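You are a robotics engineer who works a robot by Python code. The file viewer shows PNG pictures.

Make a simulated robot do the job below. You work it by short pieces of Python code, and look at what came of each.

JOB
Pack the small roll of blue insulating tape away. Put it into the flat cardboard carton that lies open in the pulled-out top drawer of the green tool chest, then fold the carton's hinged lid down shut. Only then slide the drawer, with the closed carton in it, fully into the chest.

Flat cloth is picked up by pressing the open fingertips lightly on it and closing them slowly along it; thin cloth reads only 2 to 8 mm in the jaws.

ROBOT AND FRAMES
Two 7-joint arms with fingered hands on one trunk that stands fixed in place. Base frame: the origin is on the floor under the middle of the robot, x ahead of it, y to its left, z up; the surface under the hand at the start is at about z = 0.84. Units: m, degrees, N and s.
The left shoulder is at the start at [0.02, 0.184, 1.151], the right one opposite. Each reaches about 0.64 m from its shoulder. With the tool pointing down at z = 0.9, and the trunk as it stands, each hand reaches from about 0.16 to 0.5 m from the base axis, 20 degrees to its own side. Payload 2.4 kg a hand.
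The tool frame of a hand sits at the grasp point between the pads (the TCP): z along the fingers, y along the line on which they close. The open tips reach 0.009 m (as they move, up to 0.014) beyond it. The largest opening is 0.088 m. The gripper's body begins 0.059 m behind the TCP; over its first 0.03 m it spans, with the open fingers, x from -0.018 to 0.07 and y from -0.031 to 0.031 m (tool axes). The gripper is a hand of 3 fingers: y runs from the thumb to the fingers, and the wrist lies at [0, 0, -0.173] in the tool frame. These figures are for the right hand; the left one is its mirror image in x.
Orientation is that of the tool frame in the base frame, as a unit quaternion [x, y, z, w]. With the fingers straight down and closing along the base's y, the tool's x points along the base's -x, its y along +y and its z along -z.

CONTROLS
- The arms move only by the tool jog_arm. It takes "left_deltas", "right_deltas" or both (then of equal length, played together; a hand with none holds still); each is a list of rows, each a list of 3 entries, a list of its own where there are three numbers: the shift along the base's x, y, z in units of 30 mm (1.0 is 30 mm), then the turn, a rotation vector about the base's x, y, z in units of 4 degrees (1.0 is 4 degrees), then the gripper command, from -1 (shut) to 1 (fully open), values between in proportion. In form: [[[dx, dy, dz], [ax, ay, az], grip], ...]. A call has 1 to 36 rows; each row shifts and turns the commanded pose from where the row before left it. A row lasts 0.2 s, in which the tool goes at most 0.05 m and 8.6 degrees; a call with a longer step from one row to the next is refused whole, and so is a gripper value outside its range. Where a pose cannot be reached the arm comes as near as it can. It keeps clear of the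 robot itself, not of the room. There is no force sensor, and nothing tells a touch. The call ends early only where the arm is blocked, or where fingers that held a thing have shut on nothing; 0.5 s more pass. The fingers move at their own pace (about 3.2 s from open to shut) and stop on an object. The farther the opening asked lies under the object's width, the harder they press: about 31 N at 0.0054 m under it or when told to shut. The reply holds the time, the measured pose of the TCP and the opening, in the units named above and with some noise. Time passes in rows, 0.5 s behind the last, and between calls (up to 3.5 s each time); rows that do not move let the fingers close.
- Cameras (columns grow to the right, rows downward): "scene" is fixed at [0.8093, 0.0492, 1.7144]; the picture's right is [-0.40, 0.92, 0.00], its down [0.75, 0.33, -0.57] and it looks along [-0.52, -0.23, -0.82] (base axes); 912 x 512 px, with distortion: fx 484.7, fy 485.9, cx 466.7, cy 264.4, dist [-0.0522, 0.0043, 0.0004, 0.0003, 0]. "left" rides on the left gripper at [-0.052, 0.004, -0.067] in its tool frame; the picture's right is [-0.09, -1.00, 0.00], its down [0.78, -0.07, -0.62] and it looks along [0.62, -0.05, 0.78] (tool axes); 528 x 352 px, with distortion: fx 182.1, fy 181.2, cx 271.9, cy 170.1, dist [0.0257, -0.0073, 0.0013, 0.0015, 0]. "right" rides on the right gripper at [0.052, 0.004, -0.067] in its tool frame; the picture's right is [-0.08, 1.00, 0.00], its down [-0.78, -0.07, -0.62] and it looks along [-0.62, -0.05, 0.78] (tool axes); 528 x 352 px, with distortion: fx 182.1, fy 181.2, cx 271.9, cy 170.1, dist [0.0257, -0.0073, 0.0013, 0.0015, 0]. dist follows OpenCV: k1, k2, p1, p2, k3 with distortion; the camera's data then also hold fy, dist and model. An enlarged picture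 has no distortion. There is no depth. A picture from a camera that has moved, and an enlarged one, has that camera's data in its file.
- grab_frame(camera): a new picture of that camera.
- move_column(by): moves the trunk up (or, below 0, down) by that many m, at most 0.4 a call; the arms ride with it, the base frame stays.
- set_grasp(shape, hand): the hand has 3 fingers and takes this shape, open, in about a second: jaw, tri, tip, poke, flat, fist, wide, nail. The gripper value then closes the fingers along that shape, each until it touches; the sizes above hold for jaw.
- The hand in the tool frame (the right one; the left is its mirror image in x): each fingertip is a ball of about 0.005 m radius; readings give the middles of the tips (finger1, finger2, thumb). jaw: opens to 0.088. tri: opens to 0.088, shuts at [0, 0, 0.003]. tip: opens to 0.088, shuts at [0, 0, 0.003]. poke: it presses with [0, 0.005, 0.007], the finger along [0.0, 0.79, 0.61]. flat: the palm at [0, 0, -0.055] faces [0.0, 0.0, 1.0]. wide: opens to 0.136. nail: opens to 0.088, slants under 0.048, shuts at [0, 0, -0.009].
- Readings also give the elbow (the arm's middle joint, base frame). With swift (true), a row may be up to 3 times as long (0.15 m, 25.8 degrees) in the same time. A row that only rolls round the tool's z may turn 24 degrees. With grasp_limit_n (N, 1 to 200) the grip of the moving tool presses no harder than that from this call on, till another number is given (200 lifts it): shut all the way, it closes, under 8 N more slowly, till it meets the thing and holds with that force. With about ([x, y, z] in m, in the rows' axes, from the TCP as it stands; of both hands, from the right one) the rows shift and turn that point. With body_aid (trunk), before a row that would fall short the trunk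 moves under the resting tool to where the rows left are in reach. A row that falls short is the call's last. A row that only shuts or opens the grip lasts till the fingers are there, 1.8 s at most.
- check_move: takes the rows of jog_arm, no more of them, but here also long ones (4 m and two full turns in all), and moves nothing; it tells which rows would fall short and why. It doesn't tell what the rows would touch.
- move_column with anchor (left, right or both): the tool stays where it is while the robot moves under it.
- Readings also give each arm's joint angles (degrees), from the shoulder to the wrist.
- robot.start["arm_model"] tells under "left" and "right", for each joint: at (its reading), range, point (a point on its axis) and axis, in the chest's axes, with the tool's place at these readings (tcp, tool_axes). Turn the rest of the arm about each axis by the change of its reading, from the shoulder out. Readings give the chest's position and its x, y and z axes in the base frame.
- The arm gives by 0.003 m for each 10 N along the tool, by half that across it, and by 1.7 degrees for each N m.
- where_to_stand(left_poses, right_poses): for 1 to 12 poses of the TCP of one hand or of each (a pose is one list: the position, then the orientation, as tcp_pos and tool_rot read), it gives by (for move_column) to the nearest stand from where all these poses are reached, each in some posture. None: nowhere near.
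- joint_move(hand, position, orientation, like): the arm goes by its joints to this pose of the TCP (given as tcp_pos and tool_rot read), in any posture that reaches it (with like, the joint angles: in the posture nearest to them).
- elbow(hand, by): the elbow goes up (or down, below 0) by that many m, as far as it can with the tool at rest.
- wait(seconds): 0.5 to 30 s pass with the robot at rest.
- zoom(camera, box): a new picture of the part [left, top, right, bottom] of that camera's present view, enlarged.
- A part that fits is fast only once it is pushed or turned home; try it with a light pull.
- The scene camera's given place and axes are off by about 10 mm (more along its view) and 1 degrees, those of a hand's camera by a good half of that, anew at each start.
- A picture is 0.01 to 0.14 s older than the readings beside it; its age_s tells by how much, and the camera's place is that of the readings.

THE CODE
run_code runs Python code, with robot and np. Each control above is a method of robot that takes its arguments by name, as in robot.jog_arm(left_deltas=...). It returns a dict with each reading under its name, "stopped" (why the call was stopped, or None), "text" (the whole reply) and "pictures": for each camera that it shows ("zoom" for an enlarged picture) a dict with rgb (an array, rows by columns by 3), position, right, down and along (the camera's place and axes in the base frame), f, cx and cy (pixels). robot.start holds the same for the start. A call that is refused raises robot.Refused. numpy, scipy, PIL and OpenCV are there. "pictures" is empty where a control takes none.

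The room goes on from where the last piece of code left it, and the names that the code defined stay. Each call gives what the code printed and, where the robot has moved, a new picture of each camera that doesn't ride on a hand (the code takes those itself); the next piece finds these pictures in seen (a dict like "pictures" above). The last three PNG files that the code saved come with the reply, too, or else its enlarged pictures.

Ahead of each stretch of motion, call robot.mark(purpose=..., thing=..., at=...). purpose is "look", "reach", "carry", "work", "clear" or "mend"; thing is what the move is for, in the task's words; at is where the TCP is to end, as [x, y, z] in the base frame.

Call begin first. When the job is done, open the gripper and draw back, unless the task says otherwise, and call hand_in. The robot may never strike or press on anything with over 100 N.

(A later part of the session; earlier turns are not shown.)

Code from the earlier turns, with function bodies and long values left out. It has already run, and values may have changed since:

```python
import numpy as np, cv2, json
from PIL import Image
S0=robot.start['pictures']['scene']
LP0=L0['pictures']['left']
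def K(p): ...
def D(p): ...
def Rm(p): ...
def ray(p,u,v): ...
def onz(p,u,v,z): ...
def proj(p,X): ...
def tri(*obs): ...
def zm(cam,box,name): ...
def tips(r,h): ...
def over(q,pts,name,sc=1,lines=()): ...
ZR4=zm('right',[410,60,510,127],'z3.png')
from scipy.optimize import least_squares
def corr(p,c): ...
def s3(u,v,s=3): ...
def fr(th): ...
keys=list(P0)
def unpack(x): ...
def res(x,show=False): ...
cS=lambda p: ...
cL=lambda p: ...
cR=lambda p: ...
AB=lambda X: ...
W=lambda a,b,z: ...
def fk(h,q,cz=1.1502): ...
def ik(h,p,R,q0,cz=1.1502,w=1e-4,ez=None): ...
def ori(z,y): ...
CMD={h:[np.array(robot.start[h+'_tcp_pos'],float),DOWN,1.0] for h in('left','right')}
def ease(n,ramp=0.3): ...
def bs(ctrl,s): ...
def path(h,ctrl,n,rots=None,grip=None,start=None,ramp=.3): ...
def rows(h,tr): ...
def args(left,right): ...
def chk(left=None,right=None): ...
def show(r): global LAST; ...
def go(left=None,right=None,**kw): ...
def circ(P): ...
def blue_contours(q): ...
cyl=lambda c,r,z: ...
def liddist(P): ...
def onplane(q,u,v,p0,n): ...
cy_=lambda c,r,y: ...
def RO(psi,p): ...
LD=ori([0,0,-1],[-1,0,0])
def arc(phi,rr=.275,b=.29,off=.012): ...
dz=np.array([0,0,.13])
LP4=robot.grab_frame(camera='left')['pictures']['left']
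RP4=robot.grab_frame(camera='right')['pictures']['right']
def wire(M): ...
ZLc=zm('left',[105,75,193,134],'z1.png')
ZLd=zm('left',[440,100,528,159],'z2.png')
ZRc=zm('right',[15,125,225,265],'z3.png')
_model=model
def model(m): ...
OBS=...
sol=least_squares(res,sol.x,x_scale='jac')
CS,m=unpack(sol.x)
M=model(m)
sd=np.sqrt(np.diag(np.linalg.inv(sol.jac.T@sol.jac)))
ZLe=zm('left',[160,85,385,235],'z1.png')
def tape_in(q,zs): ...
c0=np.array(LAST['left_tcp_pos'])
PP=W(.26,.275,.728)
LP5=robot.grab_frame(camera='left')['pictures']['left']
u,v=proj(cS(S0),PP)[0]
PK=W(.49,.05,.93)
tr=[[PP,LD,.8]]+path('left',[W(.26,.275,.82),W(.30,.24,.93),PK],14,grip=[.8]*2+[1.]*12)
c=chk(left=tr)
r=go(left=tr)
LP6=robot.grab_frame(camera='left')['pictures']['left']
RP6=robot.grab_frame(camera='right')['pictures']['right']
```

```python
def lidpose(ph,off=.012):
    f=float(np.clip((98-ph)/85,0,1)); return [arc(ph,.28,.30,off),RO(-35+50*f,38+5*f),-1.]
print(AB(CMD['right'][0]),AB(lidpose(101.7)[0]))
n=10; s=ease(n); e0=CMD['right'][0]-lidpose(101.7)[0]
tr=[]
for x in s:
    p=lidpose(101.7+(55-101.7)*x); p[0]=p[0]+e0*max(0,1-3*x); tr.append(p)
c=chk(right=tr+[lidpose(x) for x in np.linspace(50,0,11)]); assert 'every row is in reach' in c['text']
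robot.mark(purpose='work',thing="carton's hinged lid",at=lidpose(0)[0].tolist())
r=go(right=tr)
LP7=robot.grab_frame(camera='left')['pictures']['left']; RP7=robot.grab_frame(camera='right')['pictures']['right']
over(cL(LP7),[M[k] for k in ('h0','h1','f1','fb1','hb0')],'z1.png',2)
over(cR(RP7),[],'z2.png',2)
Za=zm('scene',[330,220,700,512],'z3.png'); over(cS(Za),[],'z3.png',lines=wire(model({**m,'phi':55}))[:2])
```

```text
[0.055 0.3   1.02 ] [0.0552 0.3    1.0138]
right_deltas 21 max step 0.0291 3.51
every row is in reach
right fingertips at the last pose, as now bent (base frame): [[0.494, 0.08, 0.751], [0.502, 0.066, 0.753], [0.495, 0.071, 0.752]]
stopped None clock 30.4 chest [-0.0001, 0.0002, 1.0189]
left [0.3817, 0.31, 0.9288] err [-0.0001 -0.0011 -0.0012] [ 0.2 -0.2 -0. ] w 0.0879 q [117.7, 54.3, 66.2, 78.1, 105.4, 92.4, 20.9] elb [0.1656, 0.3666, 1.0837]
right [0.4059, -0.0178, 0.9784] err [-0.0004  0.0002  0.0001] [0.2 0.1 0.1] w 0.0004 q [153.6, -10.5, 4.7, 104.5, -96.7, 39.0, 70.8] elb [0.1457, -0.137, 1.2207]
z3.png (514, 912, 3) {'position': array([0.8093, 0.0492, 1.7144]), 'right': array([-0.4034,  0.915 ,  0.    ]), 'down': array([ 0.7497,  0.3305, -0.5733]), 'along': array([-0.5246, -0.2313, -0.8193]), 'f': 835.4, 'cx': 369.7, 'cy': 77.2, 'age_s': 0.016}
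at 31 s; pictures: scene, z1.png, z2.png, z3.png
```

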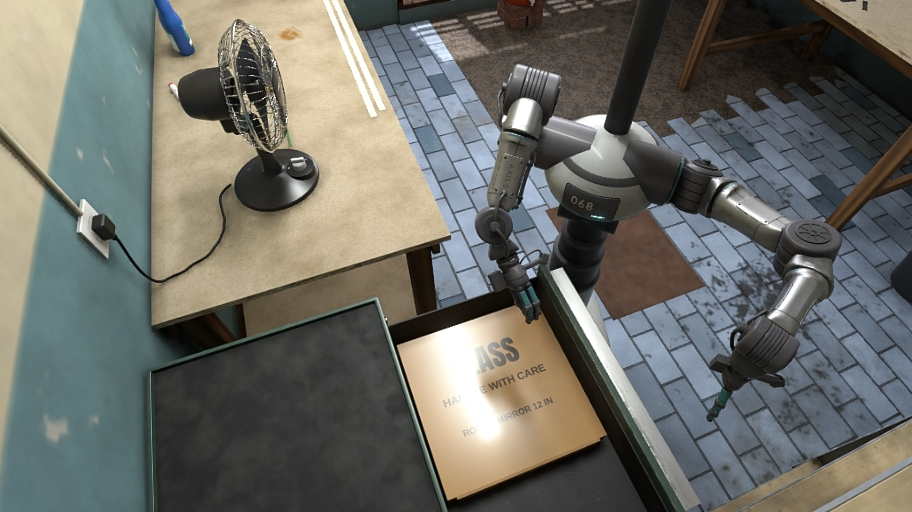

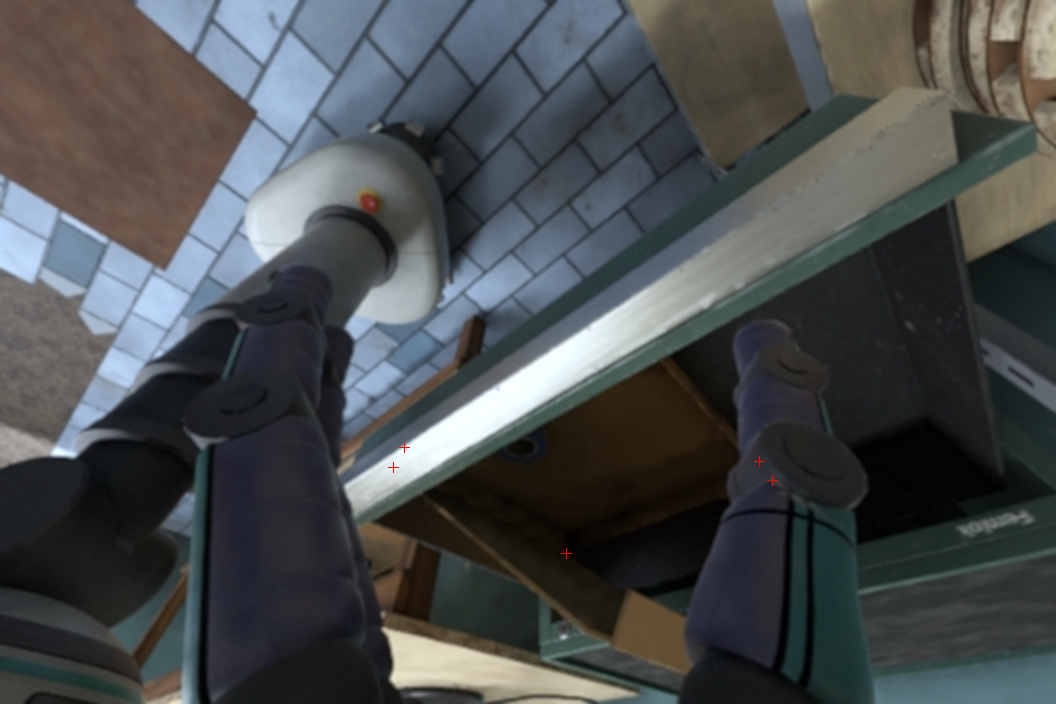

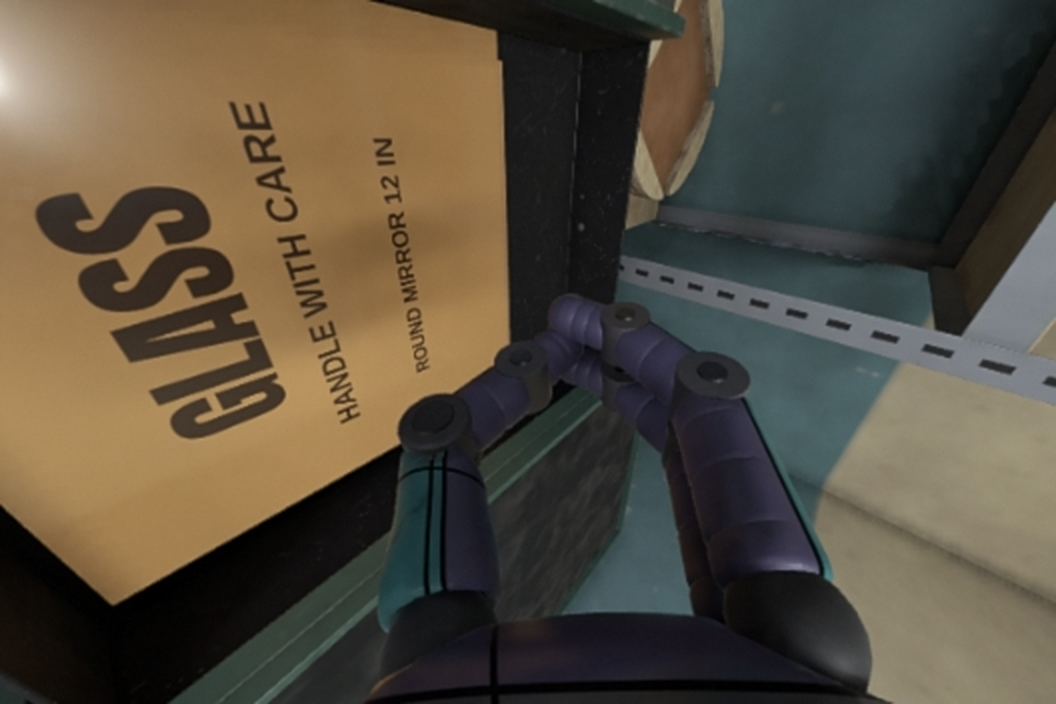

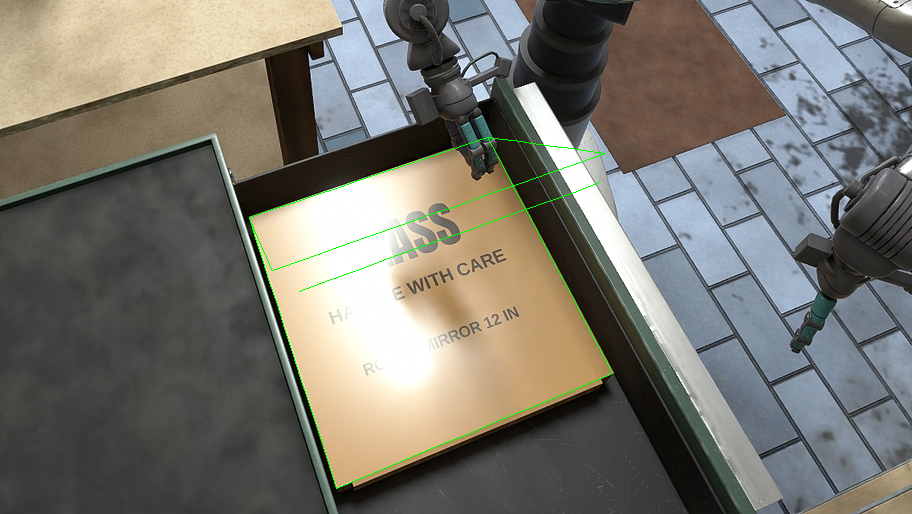

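```python
Zb=zm('scene',[400,427,552,512],'z1.png')
Zc=zm('scene',[530,395,682,480],'z2.png')
ZLf=zm('left',[300,160,420,240],'z3.png')
M0=model({**m,'phi':0})
over(cS(Zb),[M0[k] for k in('l1','fr1','ff1')],'z1.png'); over(cS(Zc),[M0[k] for k in('l0','fr0','ff0')],'z2.png')
over(cL(ZLf),[],'z3.png',2,lines=[[M0['fr0'],M0['fr1']]])
```

```text
z1.png (514, 912, 3) {'position': array([0.8093, 0.0492, 1.7144]), 'right': array([-0.4034,  0.915 ,  0.    ]), 'down': array([ 0.7497,  0.3305, -0.5733]), 'along': array([-0.5246, -0.2313, -0.8193]), 'f': 2843.5, 'cx': 400.7, 'cy': -956.8, 'age_s': 0.016}
z2.png (514, 912, 3) {'position': array([0.8093, 0.0492, 1.7144]), 'right': array([-0.4034,  0.915 ,  0.    ]), 'down': array([ 0.7497,  0.3305, -0.5733]), 'along': array([-0.5246, -0.2313, -0.8193]), 'f': 2812.1, 'cx': -365.9, 'cy': -759.2, 'age_s': 0.016}
z3.png (354, 528, 3) {'position': array([0.3771, 0.3619, 0.9963]), 'right': array([0.9965, 0.0838, 0.0026]), 'down': array([ 0.0641, -0.7809,  0.6213]), 'along': array([ 0.0541, -0.619 , -0.7835]), 'f': 806.9, 'cx': -120.6, 'cy': 44.8, 'age_s': 0.038}
at 31 s; pictures: z1.png, z2.png, z3.png
```

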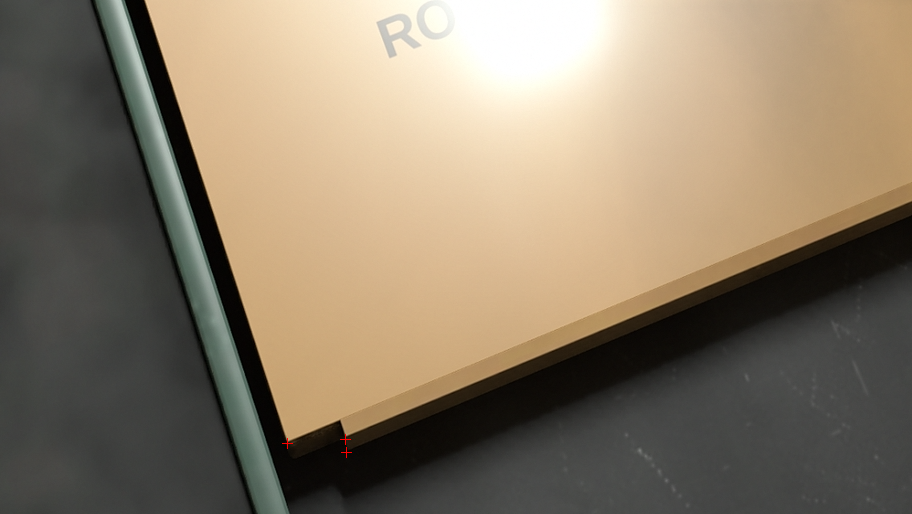

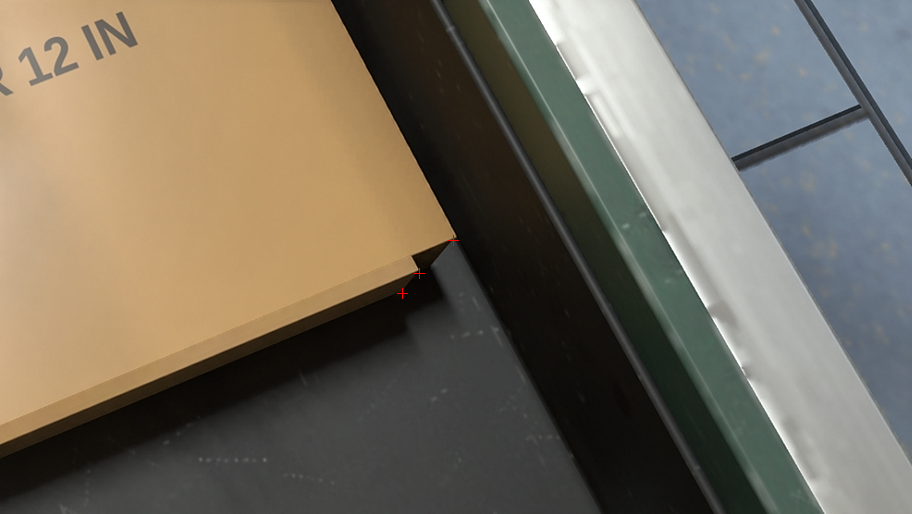

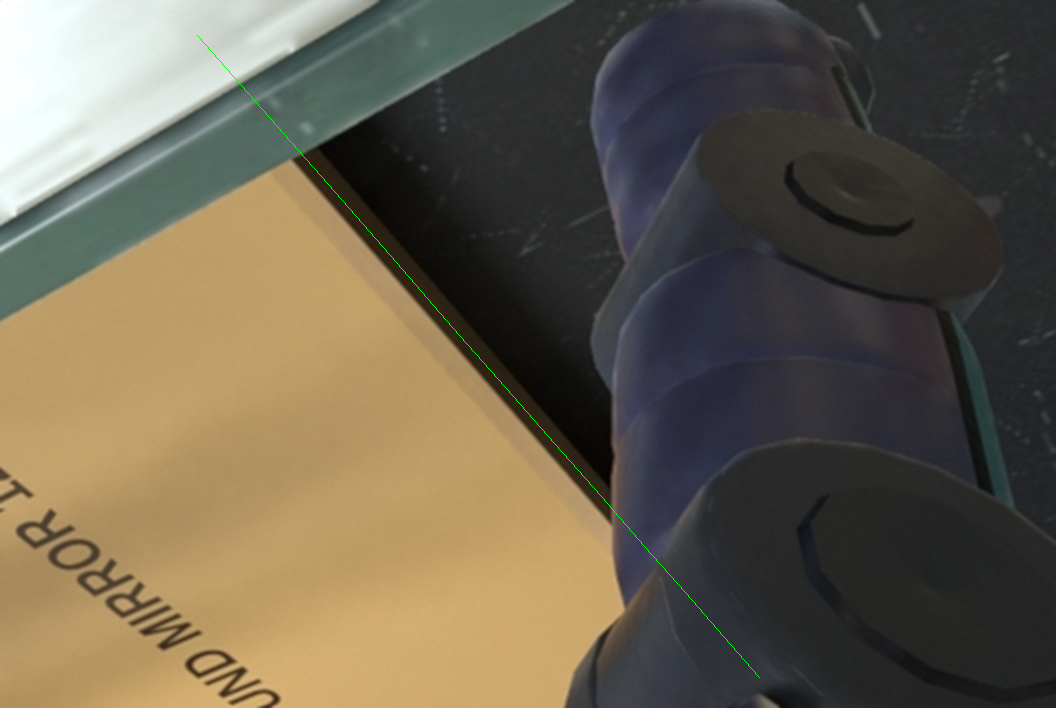

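```python
for uv in ((833,200),(745,178)): print('lip',AB(onplane(cR(ZR4),*s3(*uv,2),W(m['ha'],0,0),W(1,0,0))))
TIP=np.array([-.0085,.0013,.0034]); A_=.31; Z_=.810
def pushpose(b):
    f=float(np.clip((b-.105)/.33,0,1)); R=RO(15+43*f,50-10*f); return [W(A_,b,Z_)-R.apply(TIP),R,-1.]
p0=pushpose(.105)
trA=path('right',[W(.295,.17,.945),W(.31,.085,.87),p0[0]],12,rots=[(.9,p0[1])])
trP=[pushpose(.105+(.498-.105)*x) for x in ease(22,.3)]
c=chk(right=trA+trP)
q=np.array(LAST['right_joint angles'])
for P,R,g in trA+trP[::3]:
    q,e=ik('right',P,R,q,cz=1.02); pts=fk('right',q,1.02)[2]; print(AB(P),q.round(),round(e,4),AB(pts[3]),AB(pts[5]))
```

```text
lip [0.1089 0.1282 0.8201]
lip [0.1089 0.1283 0.8001]
right_deltas 34 max step 0.0302 3.12
every row is in reach
right fingertips at the last pose, as now bent (base frame): [[0.572, -0.118, 0.811], [0.569, -0.134, 0.811], [0.567, -0.125, 0.81]]
[0.2755 0.2937 0.9767] [154. -11.   6. 105. -95.  38.  70.] 0.0 [0.0081 0.1979 1.2192] [0.1461 0.3146 1.0898]
[0.2783 0.2763 0.9716] [156. -14.   9. 108. -90.  34.  70.] 0.0 [0.01   0.1848 1.2211] [0.1497 0.2932 1.0862]
[0.2823 0.2511 0.9631] [158. -17.  14. 112. -83.  30.  69.] 0.0 [0.0139 0.1652 1.2216] [0.1551 0.2624 1.08  ]
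[0.2868 0.2235 0.9519] [161. -21.  20. 114. -74.  25.  67.] 0.0 [0.0183 0.1455 1.2198] [0.1614 0.2284 1.0712]
[0.2912 0.1966 0.9387] [161. -23.  27. 115. -61.  18.  60.] 0.0 [0.0221 0.1351 1.2169] [0.1681 0.1954 1.0604]
[0.2955 0.1709 0.9234] [159. -23.  35. 115. -25.  10.  29.] 0.0 [0.0283 0.1372 1.2125] [0.175  0.1636 1.0475]
[0.2996 0.1467 0.9057] [154. -23.  42. 113.  38.  12. -31.] 0.0 [0.0403 0.1457 1.203 ] [0.1821 0.1334 1.0321]
[0.3034 0.1249 0.8852] [145. -23.  49. 110.  61.  24. -55.] 0.0 [0.0585 0.1618 1.1848] [0.1892 0.1058 1.0139]
[0.3066 0.1069 0.8612] [133. -23.  55. 106.  65.  37. -62.] 0.0 [0.0802 0.1808 1.1543] [0.1961 0.0823 0.9921]
[0.3086 0.0967 0.8365] [121. -23.  58. 102.  62.  48. -65.] 0.0 [0.0975 0.1974 1.1172] [0.2011 0.068  0.9691]
[0.3092 0.0951 0.8183] [115. -23.  57. 100.  58.  51. -65.] 0.0 [0.1043 0.2042 1.0956] [0.2017 0.0664 0.9509]
[0.3091 0.096  0.8118] [113. -23.  57. 100.  56.  52. -65.] 0.0 [0.1059 0.2057 1.0895] [0.2016 0.0672 0.9444]
[0.3092 0.0987 0.8118] [113. -23.  56. 100.  56.  52. -65.] 0.0 [0.1054 0.207  1.0897] [0.2017 0.0692 0.9442]
[0.3099 0.1363 0.8117] [114. -19.  53. 101.  54.  51. -61.] 0.0 [0.0993 0.2221 1.0935] [0.2029 0.0968 0.9419]
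[0.3112 0.2012 0.8116] [113. -13.  48. 101.  52.  51. -58.] 0.0 [0.088  0.2478 1.0943] [0.2073 0.1443 0.9378]
[0.3126 0.2699 0.8115] [112.  -7.  43.  96.  51.  50. -58.] 0.0 [0.0764 0.2707 1.0896] [0.2152 0.1948 0.9333]
[0.3138 0.3388 0.8113] [109.  -3.  39.  87.  54.  47. -60.] 0.0 [0.0686 0.2862 1.0802] [0.2263 0.2464 0.9287]
[0.3151 0.4079 0.8112] [105.  -1.  36.  73.  59.  45. -67.] 0.0 [0.065  0.2974 1.0603] [0.2405 0.2996 0.9238]
[0.3154 0.4671 0.8112] [ 99.   1.  36.  57.  66.  39. -80.] 0.0 [0.06   0.3073 1.0361] [0.2451 0.3547 0.9225]
[0.3154 0.4906 0.8112] [ 95.   2.  38.  48.  70.  36. -90.] 0.0 [0.0586 0.3095 1.0222] [0.2451 0.3781 0.9225]
at 31 s; pictures: scene
```

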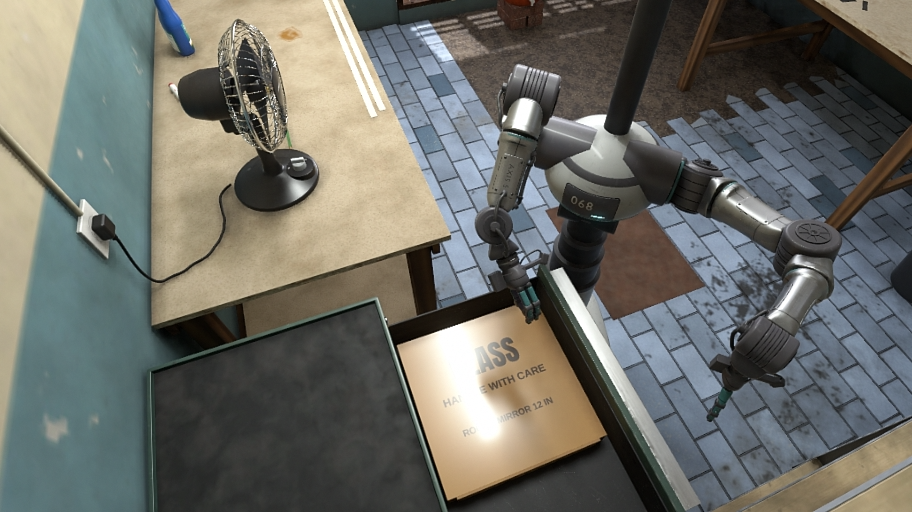

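```python
def pushpose(b):
    f=float(np.clip((b-.105)/.33,0,1)); R=RO(18+42*f,57-17*f); return [W(A_,b,Z_)-R.apply(TIP),R,-1.]
p0=pushpose(.105)
trA=path('right',[W(.295,.17,.935),W(.31,.085,.87),p0[0]],12,rots=[(.5,RO(-3,54)),(1,p0[1])])
trP=[pushpose(.105+(.498-.105)*x) for x in ease(22,.3)]
c=chk(right=trA+trP); assert 'every row is in reach' in c['text']
robot.mark(purpose='reach',thing="top drawer's handle",at=p0[0].tolist())
r=go(right=trA)
LP8=robot.grab_frame(camera='left')['pictures']['left']; RP8=robot.grab_frame(camera='right')['pictures']['right']
over(cL(LP8),[W(A_,.128,Z_)],'z1.png',2); over(cR(RP8),[W(a,.128,z) for a in(.25,.28,.31,.36) for z in (.8,.82)],'z2.png',2)
Za=zm('scene',[530,290,740,410],'z3.png')
```

```text
right_deltas 34 max step 0.03 4.5
right hand would fall short: row 7, 8, 9, 10, 11 (row 7: joint 2 at its end (1 is at the shoulder); short by 0.006 m and 1.0 degrees; another posture of the arm reaches the last pose; with body_aid the robot looks for a place from which the rows are in reach)
right fingertips at the last pose, as now bent (base frame): [[0.573, -0.118, 0.81], [0.569, -0.133, 0.81], [0.568, -0.125, 0.809]]
Traceback (most recent call last):
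  File "code30", line 7, in <module>
    c=chk(right=trA+trP); assert 'every row is in reach' in c['text']
                                 ^^^^^^^^^^^^^^^^^^^^^^^^^^^^^^^^^^^^
AssertionError
at 31 s; pictures: scene
```

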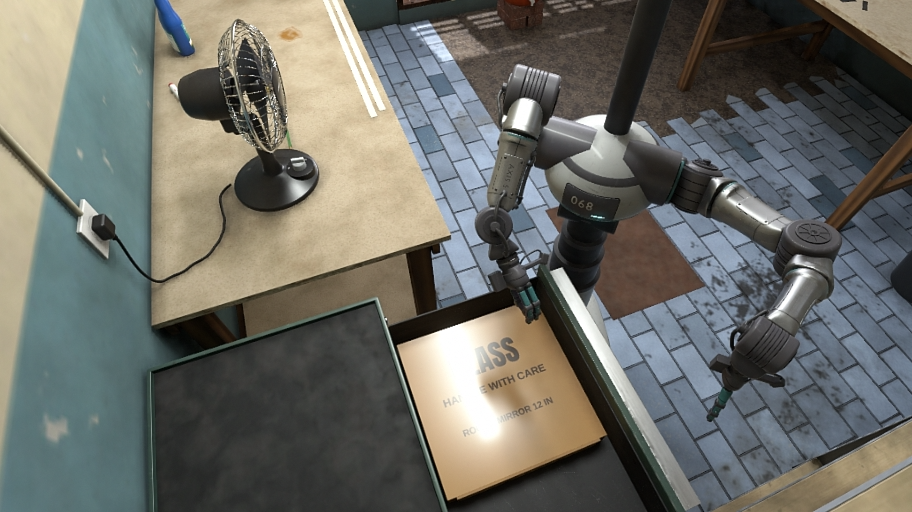

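```python
def pushpose(b):
    f=float(np.clip((b-.105)/.33,0,1)); R=RO(15+43*f,50-10*f); return [W(A_,b,Z_)-R.apply(TIP),R,-1.]
p0=pushpose(.105)
trA=path('right',[W(.295,.17,.935),W(.31,.088,.865),p0[0]],14,rots=[(1,p0[1])])
trP=[pushpose(.105+(.498-.105)*x) for x in ease(22,.3)]
c=chk(right=trA+trP); assert 'every row is in reach' in c['text']
robot.mark(purpose='reach',thing="top drawer's handle",at=p0[0].tolist())
r=go(right=trA)
LP8=robot.grab_frame(camera='left')['pictures']['left']; RP8=robot.grab_frame(camera='right')['pictures']['right']
over(cL(LP8),[W(A_,.128,Z_)],'z1.png',2); over(cR(RP8),[W(a,.128,z) for a in(.25,.28,.31,.36) for z in (.8,.82)],'z2.png',2)
Za=zm('scene',[530,290,740,410],'z3.png')
```

```text
right_deltas 36 max step 0.0256 3.05
every row is in reach
right fingertips at the last pose, as now bent (base frame): [[0.572, -0.118, 0.811], [0.569, -0.134, 0.811], [0.567, -0.125, 0.81]]
stopped None clock 34.1 chest [0.0004, 0.0002, 1.0198]
left [0.3817, 0.3101, 0.9288] err [-0.0001 -0.001  -0.0012] [ 0.2 -0.2 -0. ] w 0.0879 q [117.8, 54.2, 66.2, 78.1, 105.5, 92.5, 20.9] elb [0.1656, 0.3666, 1.0837]
right [0.2848, 0.1498, 0.8104] err [-0.0016 -0.0009 -0.0014] [ 0.1 -0.  -0.1] w 0.0004 q [112.9, -23.0, 56.7, 100.7, 55.7, 52.3, -64.2] elb [0.2179, -0.0687, 1.089]
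z3.png (514, 912, 3) {'position': array([0.8093, 0.0492, 1.7144]), 'right': array([-0.4034,  0.915 ,  0.    ]), 'down': array([ 0.7497,  0.3305, -0.5733]), 'along': array([-0.5246, -0.2313, -0.8193]), 'f': 2030.2, 'cx': -261.3, 'cy': -107.3, 'age_s': 0.017}
at 34 s; pictures: scene, z1.png, z2.png, z3.png
```

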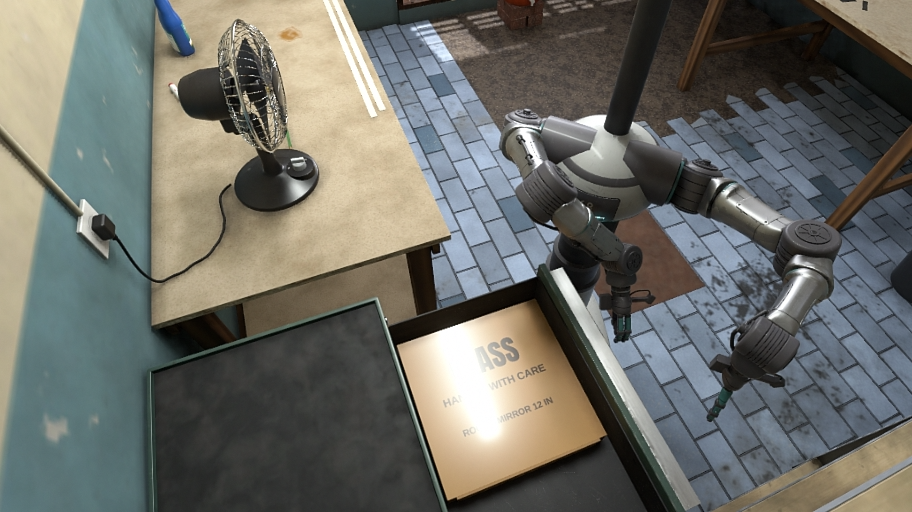

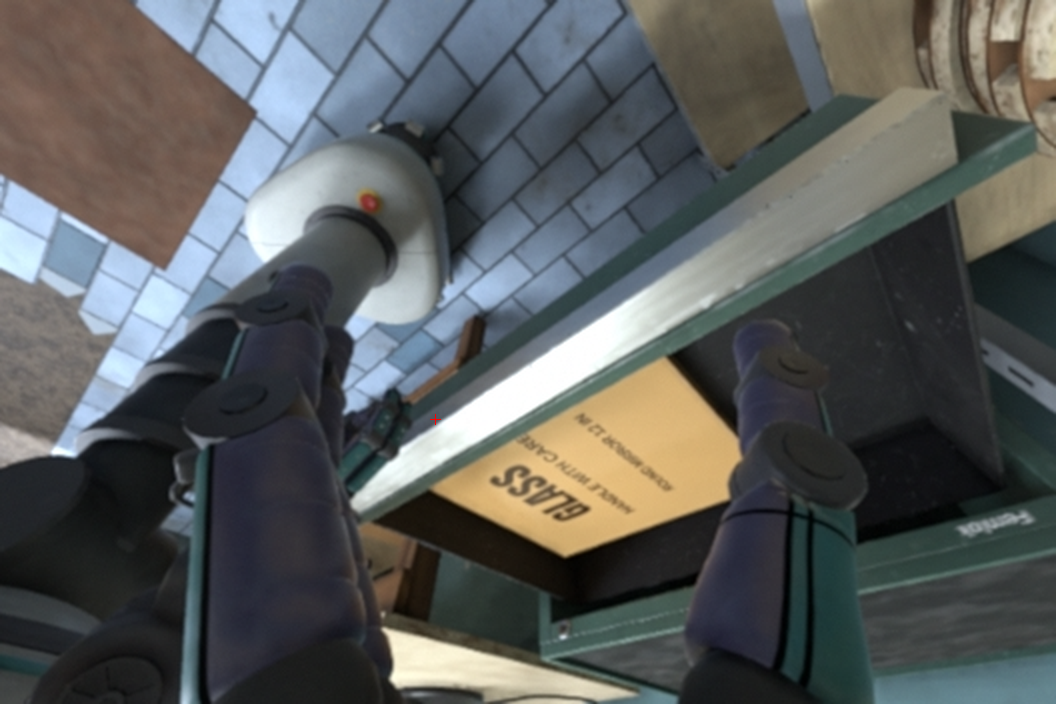

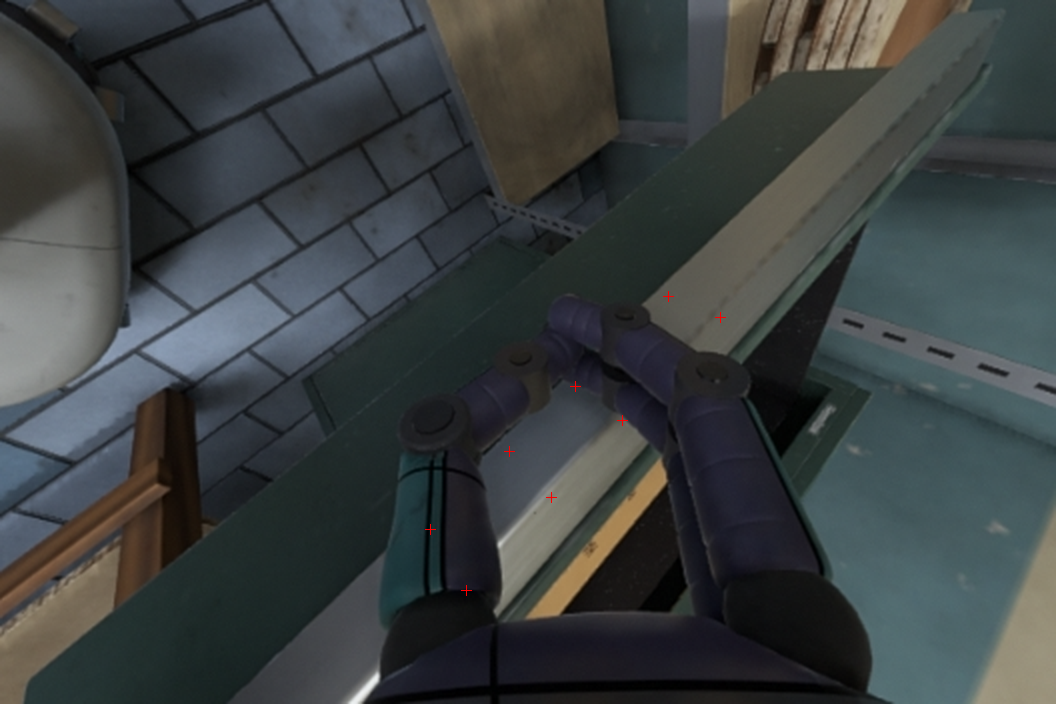

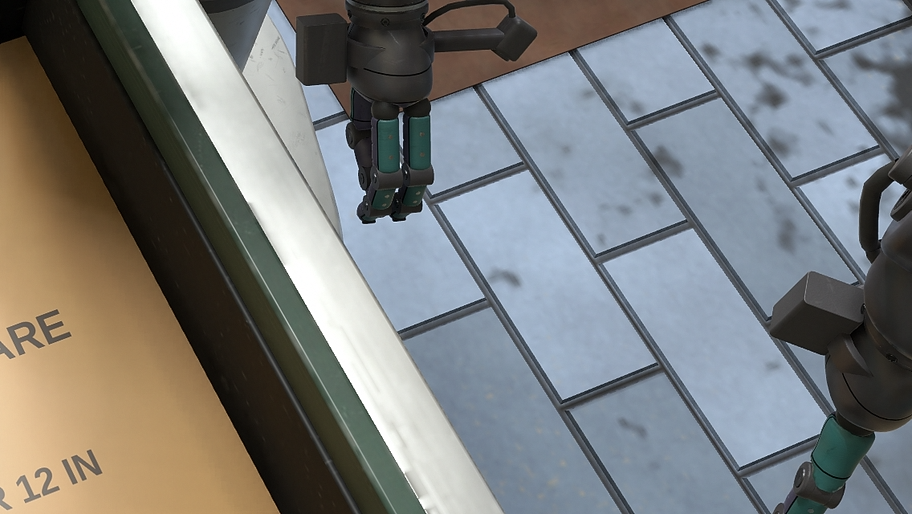

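```python
trP=[pushpose(.105+(.499-.105)*x) for x in ease(26,.33)]
c=chk(right=trP); assert 'every row is in reach' in c['text']
robot.mark(purpose='work',thing='top drawer of the green tool chest',at=trP[-1][0].tolist())
r=go(right=trP)
print(r['right_fingertips'],AB(tips(r,'right')))
LP9=robot.grab_frame(camera='left')['pictures']['left']; RP9=robot.grab_frame(camera='right')['pictures']['right']
over(cL(LP9),[],'z1.png',3); over(cR(RP9),[W(a,.502,z) for a in(.25,.28,.31,.36) for z in (.8,.82)],'z2.png',2)
Za=zm('scene',[330,285,482,370],'z3.png'); over(cS(Za),[W(m['ha'],.502,m['hz'])],'z3.png')
```

```text
right_deltas 26 max step 0.0201 2.66
every row is in reach
right fingertips at the last pose, as now bent (base frame): [[0.573, -0.119, 0.811], [0.569, -0.134, 0.811], [0.568, -0.126, 0.81]]
stopped None clock 39.6 chest [0.0002, 0.0005, 1.0199]
left [0.3814, 0.3105, 0.9289] err [-0.0004 -0.0006 -0.0011] [ 0.2 -0.2 -0. ] w 0.0879 q [117.8, 54.2, 66.2, 78.1, 105.4, 92.5, 20.9] elb [0.1656, 0.3666, 1.0837]
right [0.5678, -0.125, 0.8115] err [-0.0028 -0.0004  0.0003] [-0.2  0.2 -0. ] w 0.0006 q [94.6, 4.6, 43.2, 49.5, 66.0, 38.2, -91.2] elb [0.26, -0.1825, 1.0196]
[[0.0079, -0.0022, 0.0023], [-0.0078, -0.0015, 0.0007], [0.001, -0.0055, 0.0]] [[0.32   0.486  0.8083]
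 [0.3063 0.4937 0.8099]
 [0.3121 0.4864 0.8073]]
z3.png (514, 912, 3) {'position': array([0.8093, 0.0492, 1.7144]), 'right': array([-0.4034,  0.915 ,  0.    ]), 'down': array([ 0.7497,  0.3305, -0.5733]), 'along': array([-0.5246, -0.2313, -0.8193]), 'f': 2888.3, 'cx': 820.3, 'cy': -120.4, 'age_s': 0.034}
at 40 s; pictures: scene, z1.png, z2.png, z3.png
```

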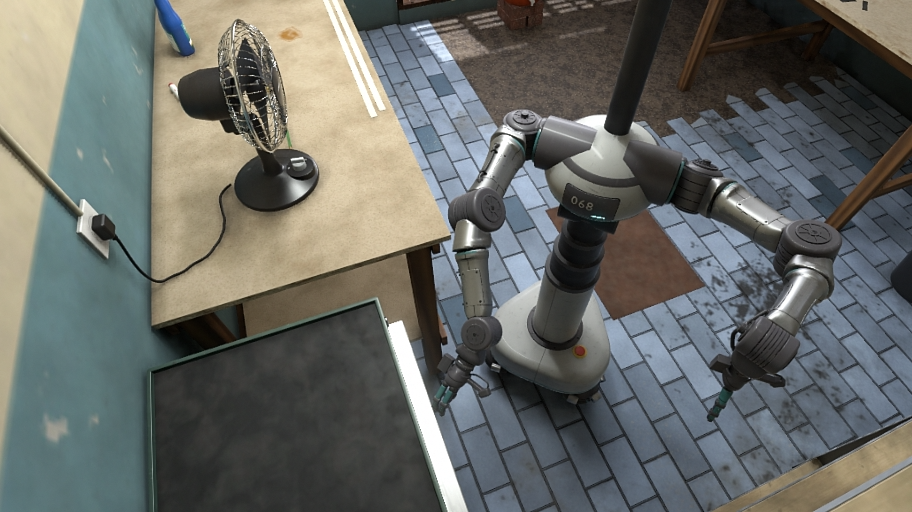

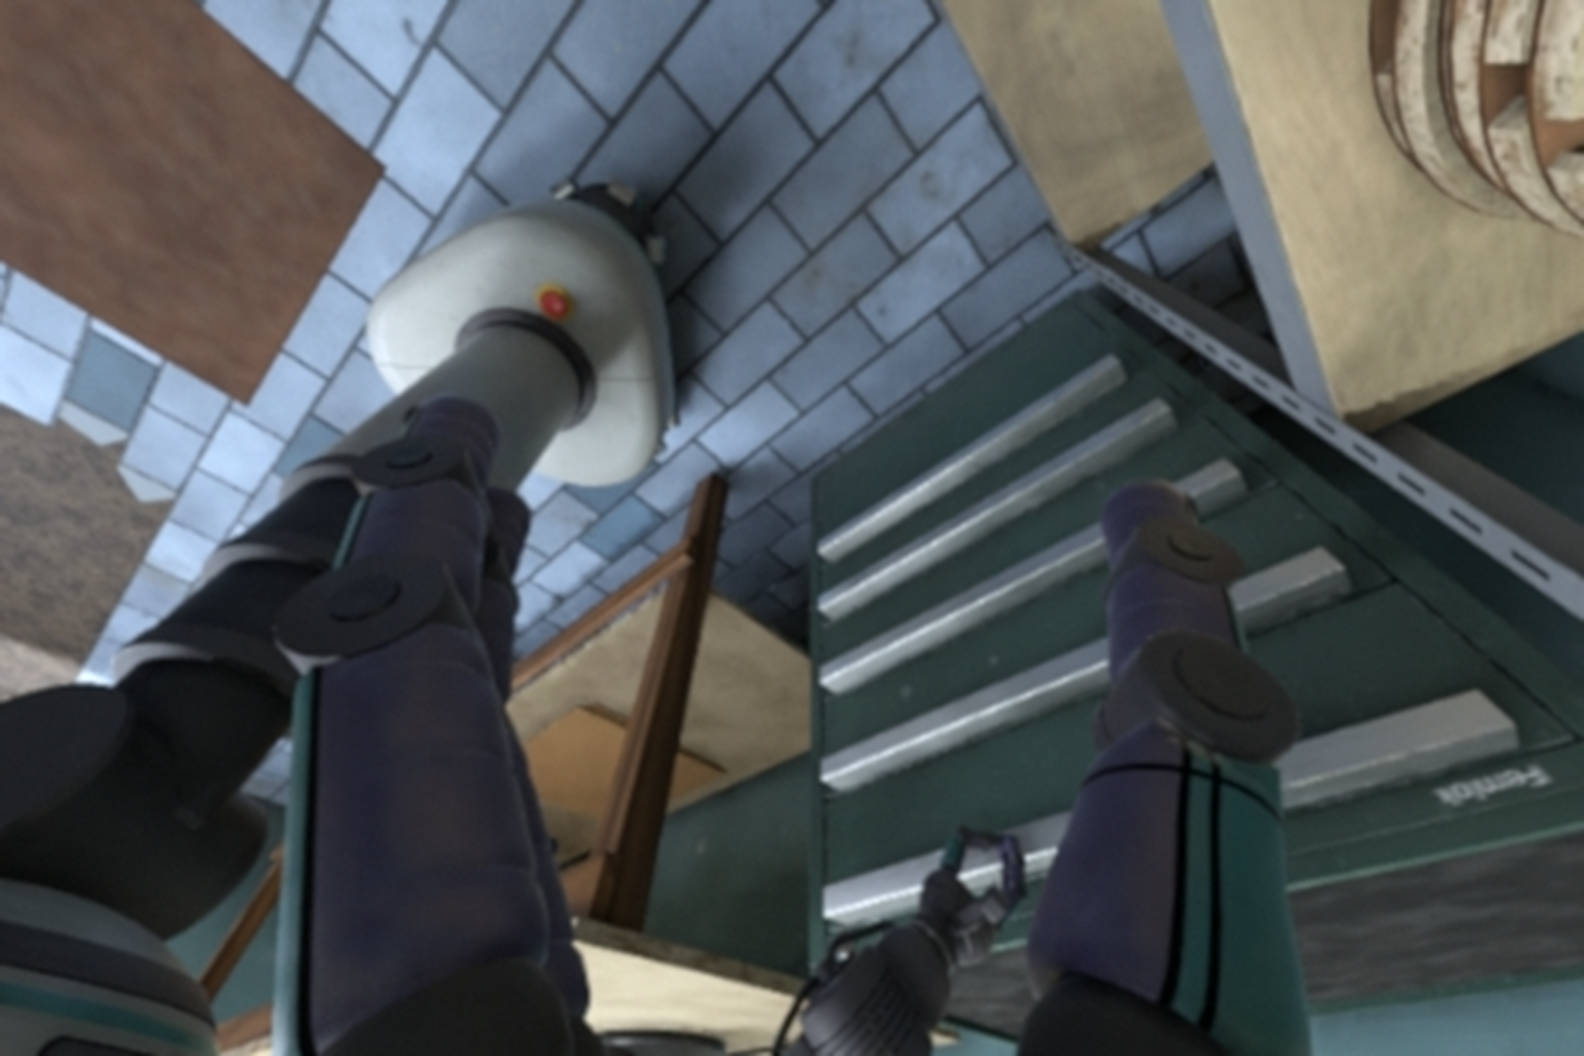

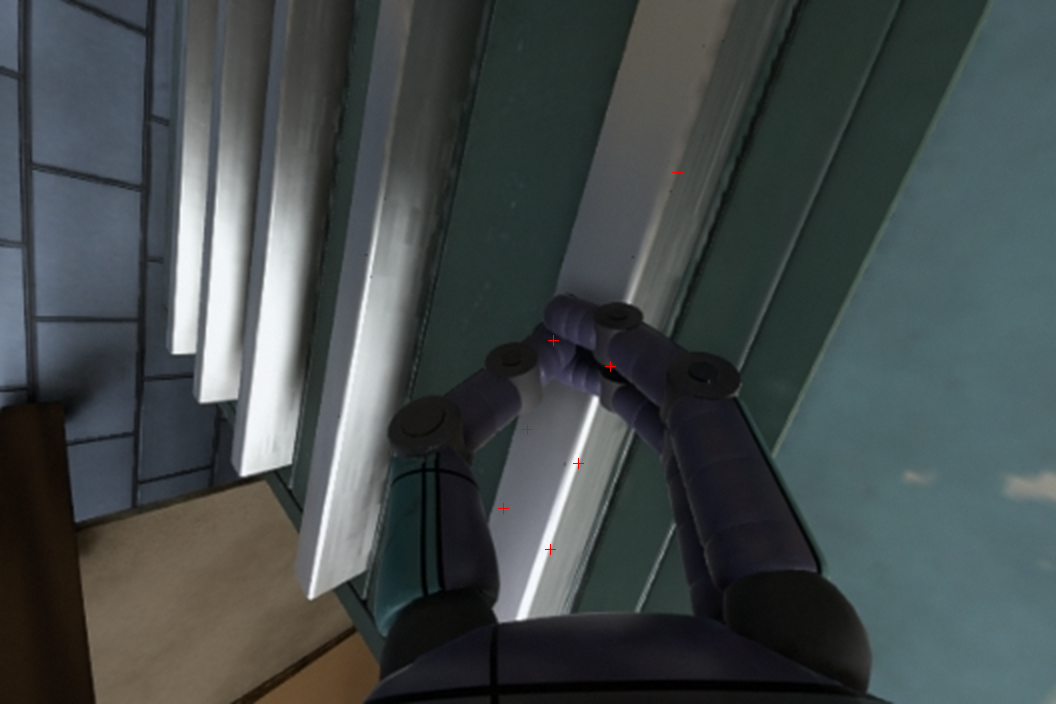

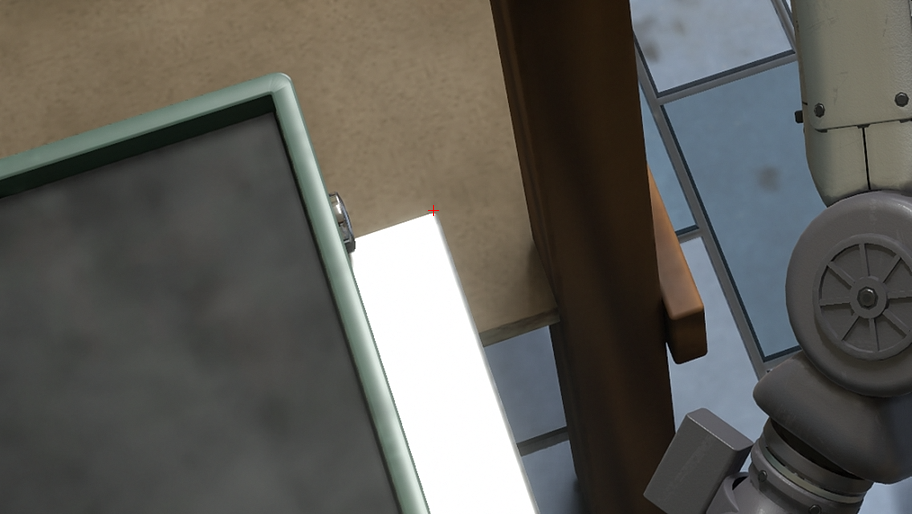

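```python
ZLg=zm('left',[390,170,528,262],'z1.png'); 
im=np.clip(ZLg['rgb'].astype(float)*1.7,0,255).astype(np.uint8); Image.fromarray(im).resize((1584,1062),Image.LANCZOS).save('z1.png')
ZRg=zm('right',[150,0,500,233],'z2.png'); im=np.clip(ZRg['rgb'].astype(float)*1.6,0,255).astype(np.uint8); Image.fromarray(im).resize((1056,708),Image.LANCZOS).save('z2.png')
print(AB(onz(cS(Za),436,212,m['hz'])))
```

```text
z1.png (354, 528, 3) {'position': array([0.3767, 0.3625, 0.9962]), 'right': array([0.9964, 0.0842, 0.0027]), 'down': array([ 0.0643, -0.7806,  0.6217]), 'along': array([ 0.0545, -0.6193, -0.7832]), 'f': 707.6, 'cx': -445.2, 'cy': 1.8, 'age_s': 0.022}
z2.png (354, 528, 3) {'position': array([ 0.5337, -0.0628,  0.8586]), 'right': array([ 0.6089, -0.2266,  0.7602]), 'down': array([-0.678 , -0.646 ,  0.3506]), 'along': array([ 0.4117, -0.7289, -0.547 ]), 'f': 278.9, 'cx': 186.0, 'cy': 257.9, 'age_s': 0.038}
[0.1099 0.5012 0.8198]
at 40 s; pictures: z1.png, z2.png
```

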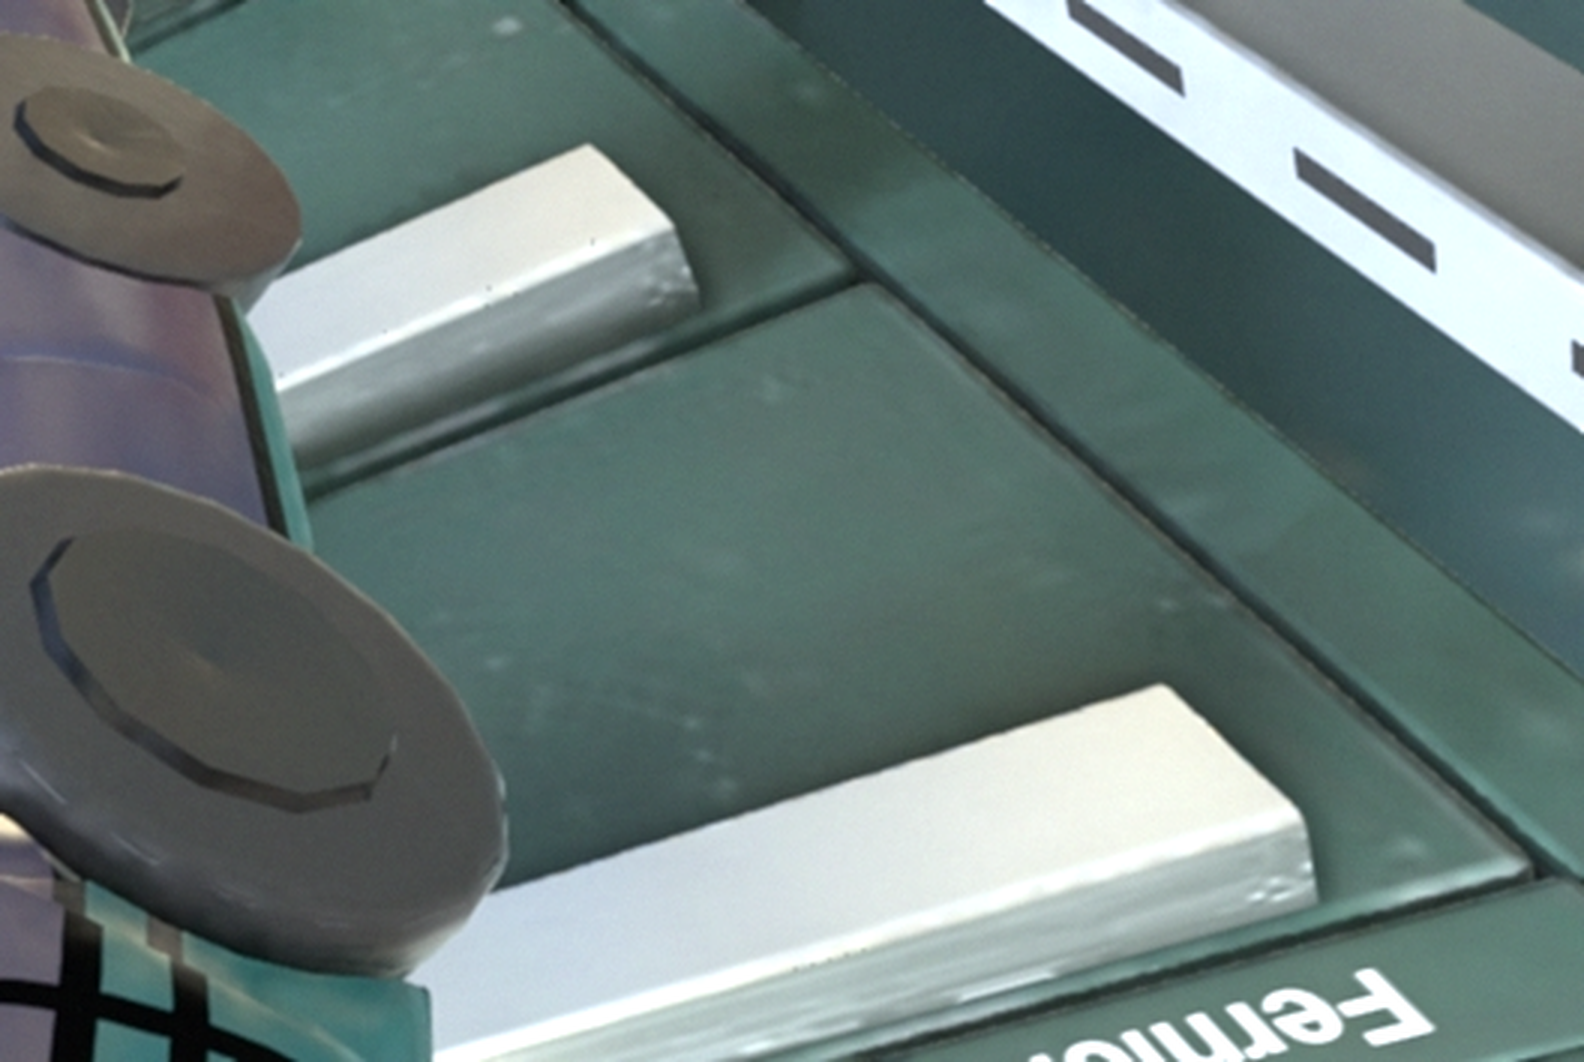

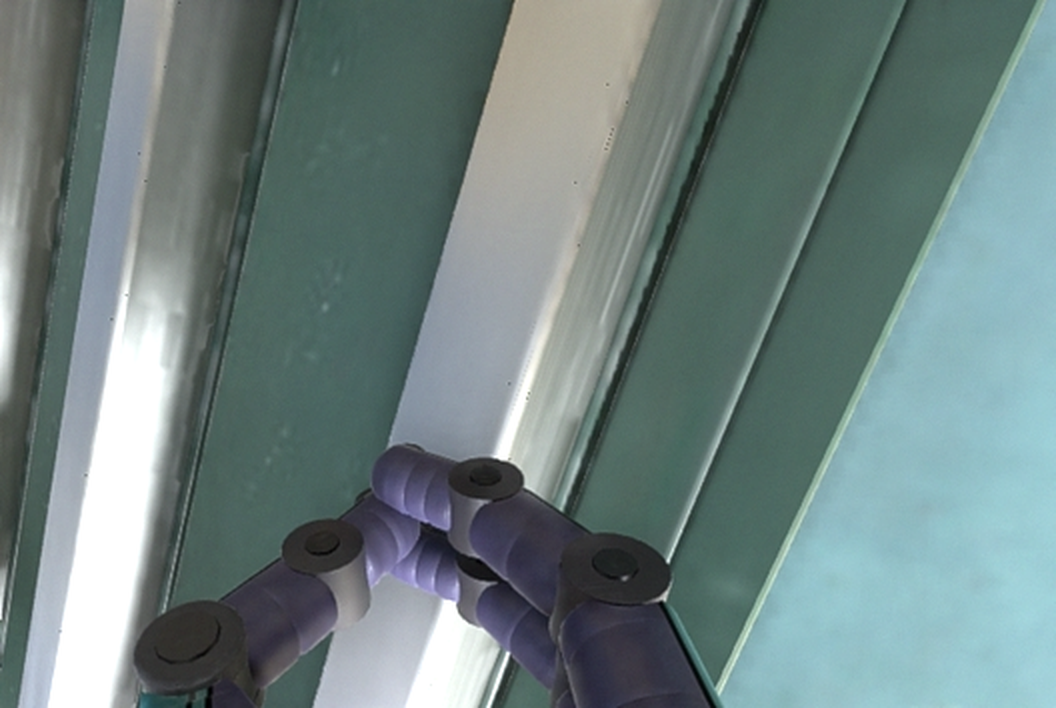

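```python
PE=W(.27,.37,.90)
tr=path('right',[W(.305,.445,.83),PE],12,grip=[-1.]*2+[1.]*10)
c=chk(right=tr); assert 'every row is in reach' in c['text']
robot.mark(purpose='clear',thing='top drawer of the green tool chest',at=PE.tolist())
r=go(right=tr)
Za=zm('scene',[330,285,482,370],'z3.png'); over(cS(Za),[W(m['ha'],.502,m['hz'])],'z3.png')
ZLg=zm('left',[390,170,528,262],'z1.png'); im=np.clip(ZLg['rgb'].astype(float)*1.7,0,255).astype(np.uint8); Image.fromarray(im).resize((1056,708),Image.LANCZOS).save('z1.png')
RP10=robot.grab_frame(camera='right')['pictures']['right']; over(RP10,[],'z2.png',2)
```

```text
right_deltas 12 max step 0.0168 0.0
every row is in reach
right fingertips at the last pose, as now bent (base frame): [[0.454, -0.064, 0.898], [0.45, -0.08, 0.899], [0.449, -0.071, 0.897]]
stopped None clock 42.3 chest [-0.0004, -0.0, 1.0198]
left [0.3817, 0.3099, 0.9289] err [-0.0001 -0.0012 -0.0011] [ 0.2 -0.2 -0. ] w 0.0879 q [117.8, 54.2, 66.2, 78.1, 105.4, 92.4, 20.9] elb [0.1656, 0.3666, 1.0837]
right [0.4515, -0.072, 0.9002] err [-0.001  -0.0013  0.0002] [-0.1  0.2 -0.1] w 0.0867 q [121.5, 10.3, 48.2, 100.6, 61.7, 61.9, -65.4] elb [0.2345, -0.2077, 1.1303]
z3.png (514, 912, 3) {'position': array([0.8093, 0.0492, 1.7144]), 'right': array([-0.4034,  0.915 ,  0.    ]), 'down': array([ 0.7497,  0.3305, -0.5733]), 'along': array([-0.5246, -0.2313, -0.8193]), 'f': 2888.3, 'cx': 820.3, 'cy': -120.4, 'age_s': 0.037}
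z1.png (354, 528, 3) {'position': array([0.3771, 0.3619, 0.9962]), 'right': array([0.9965, 0.0838, 0.0024]), 'down': array([ 0.0642, -0.7809,  0.6213]), 'along': array([ 0.054 , -0.619 , -0.7835]), 'f': 707.6, 'cx': -445.2, 'cy': 1.8, 'age_s': 0.025}
at 42 s; pictures: scene, z3.png, z1.png, z2.png
```

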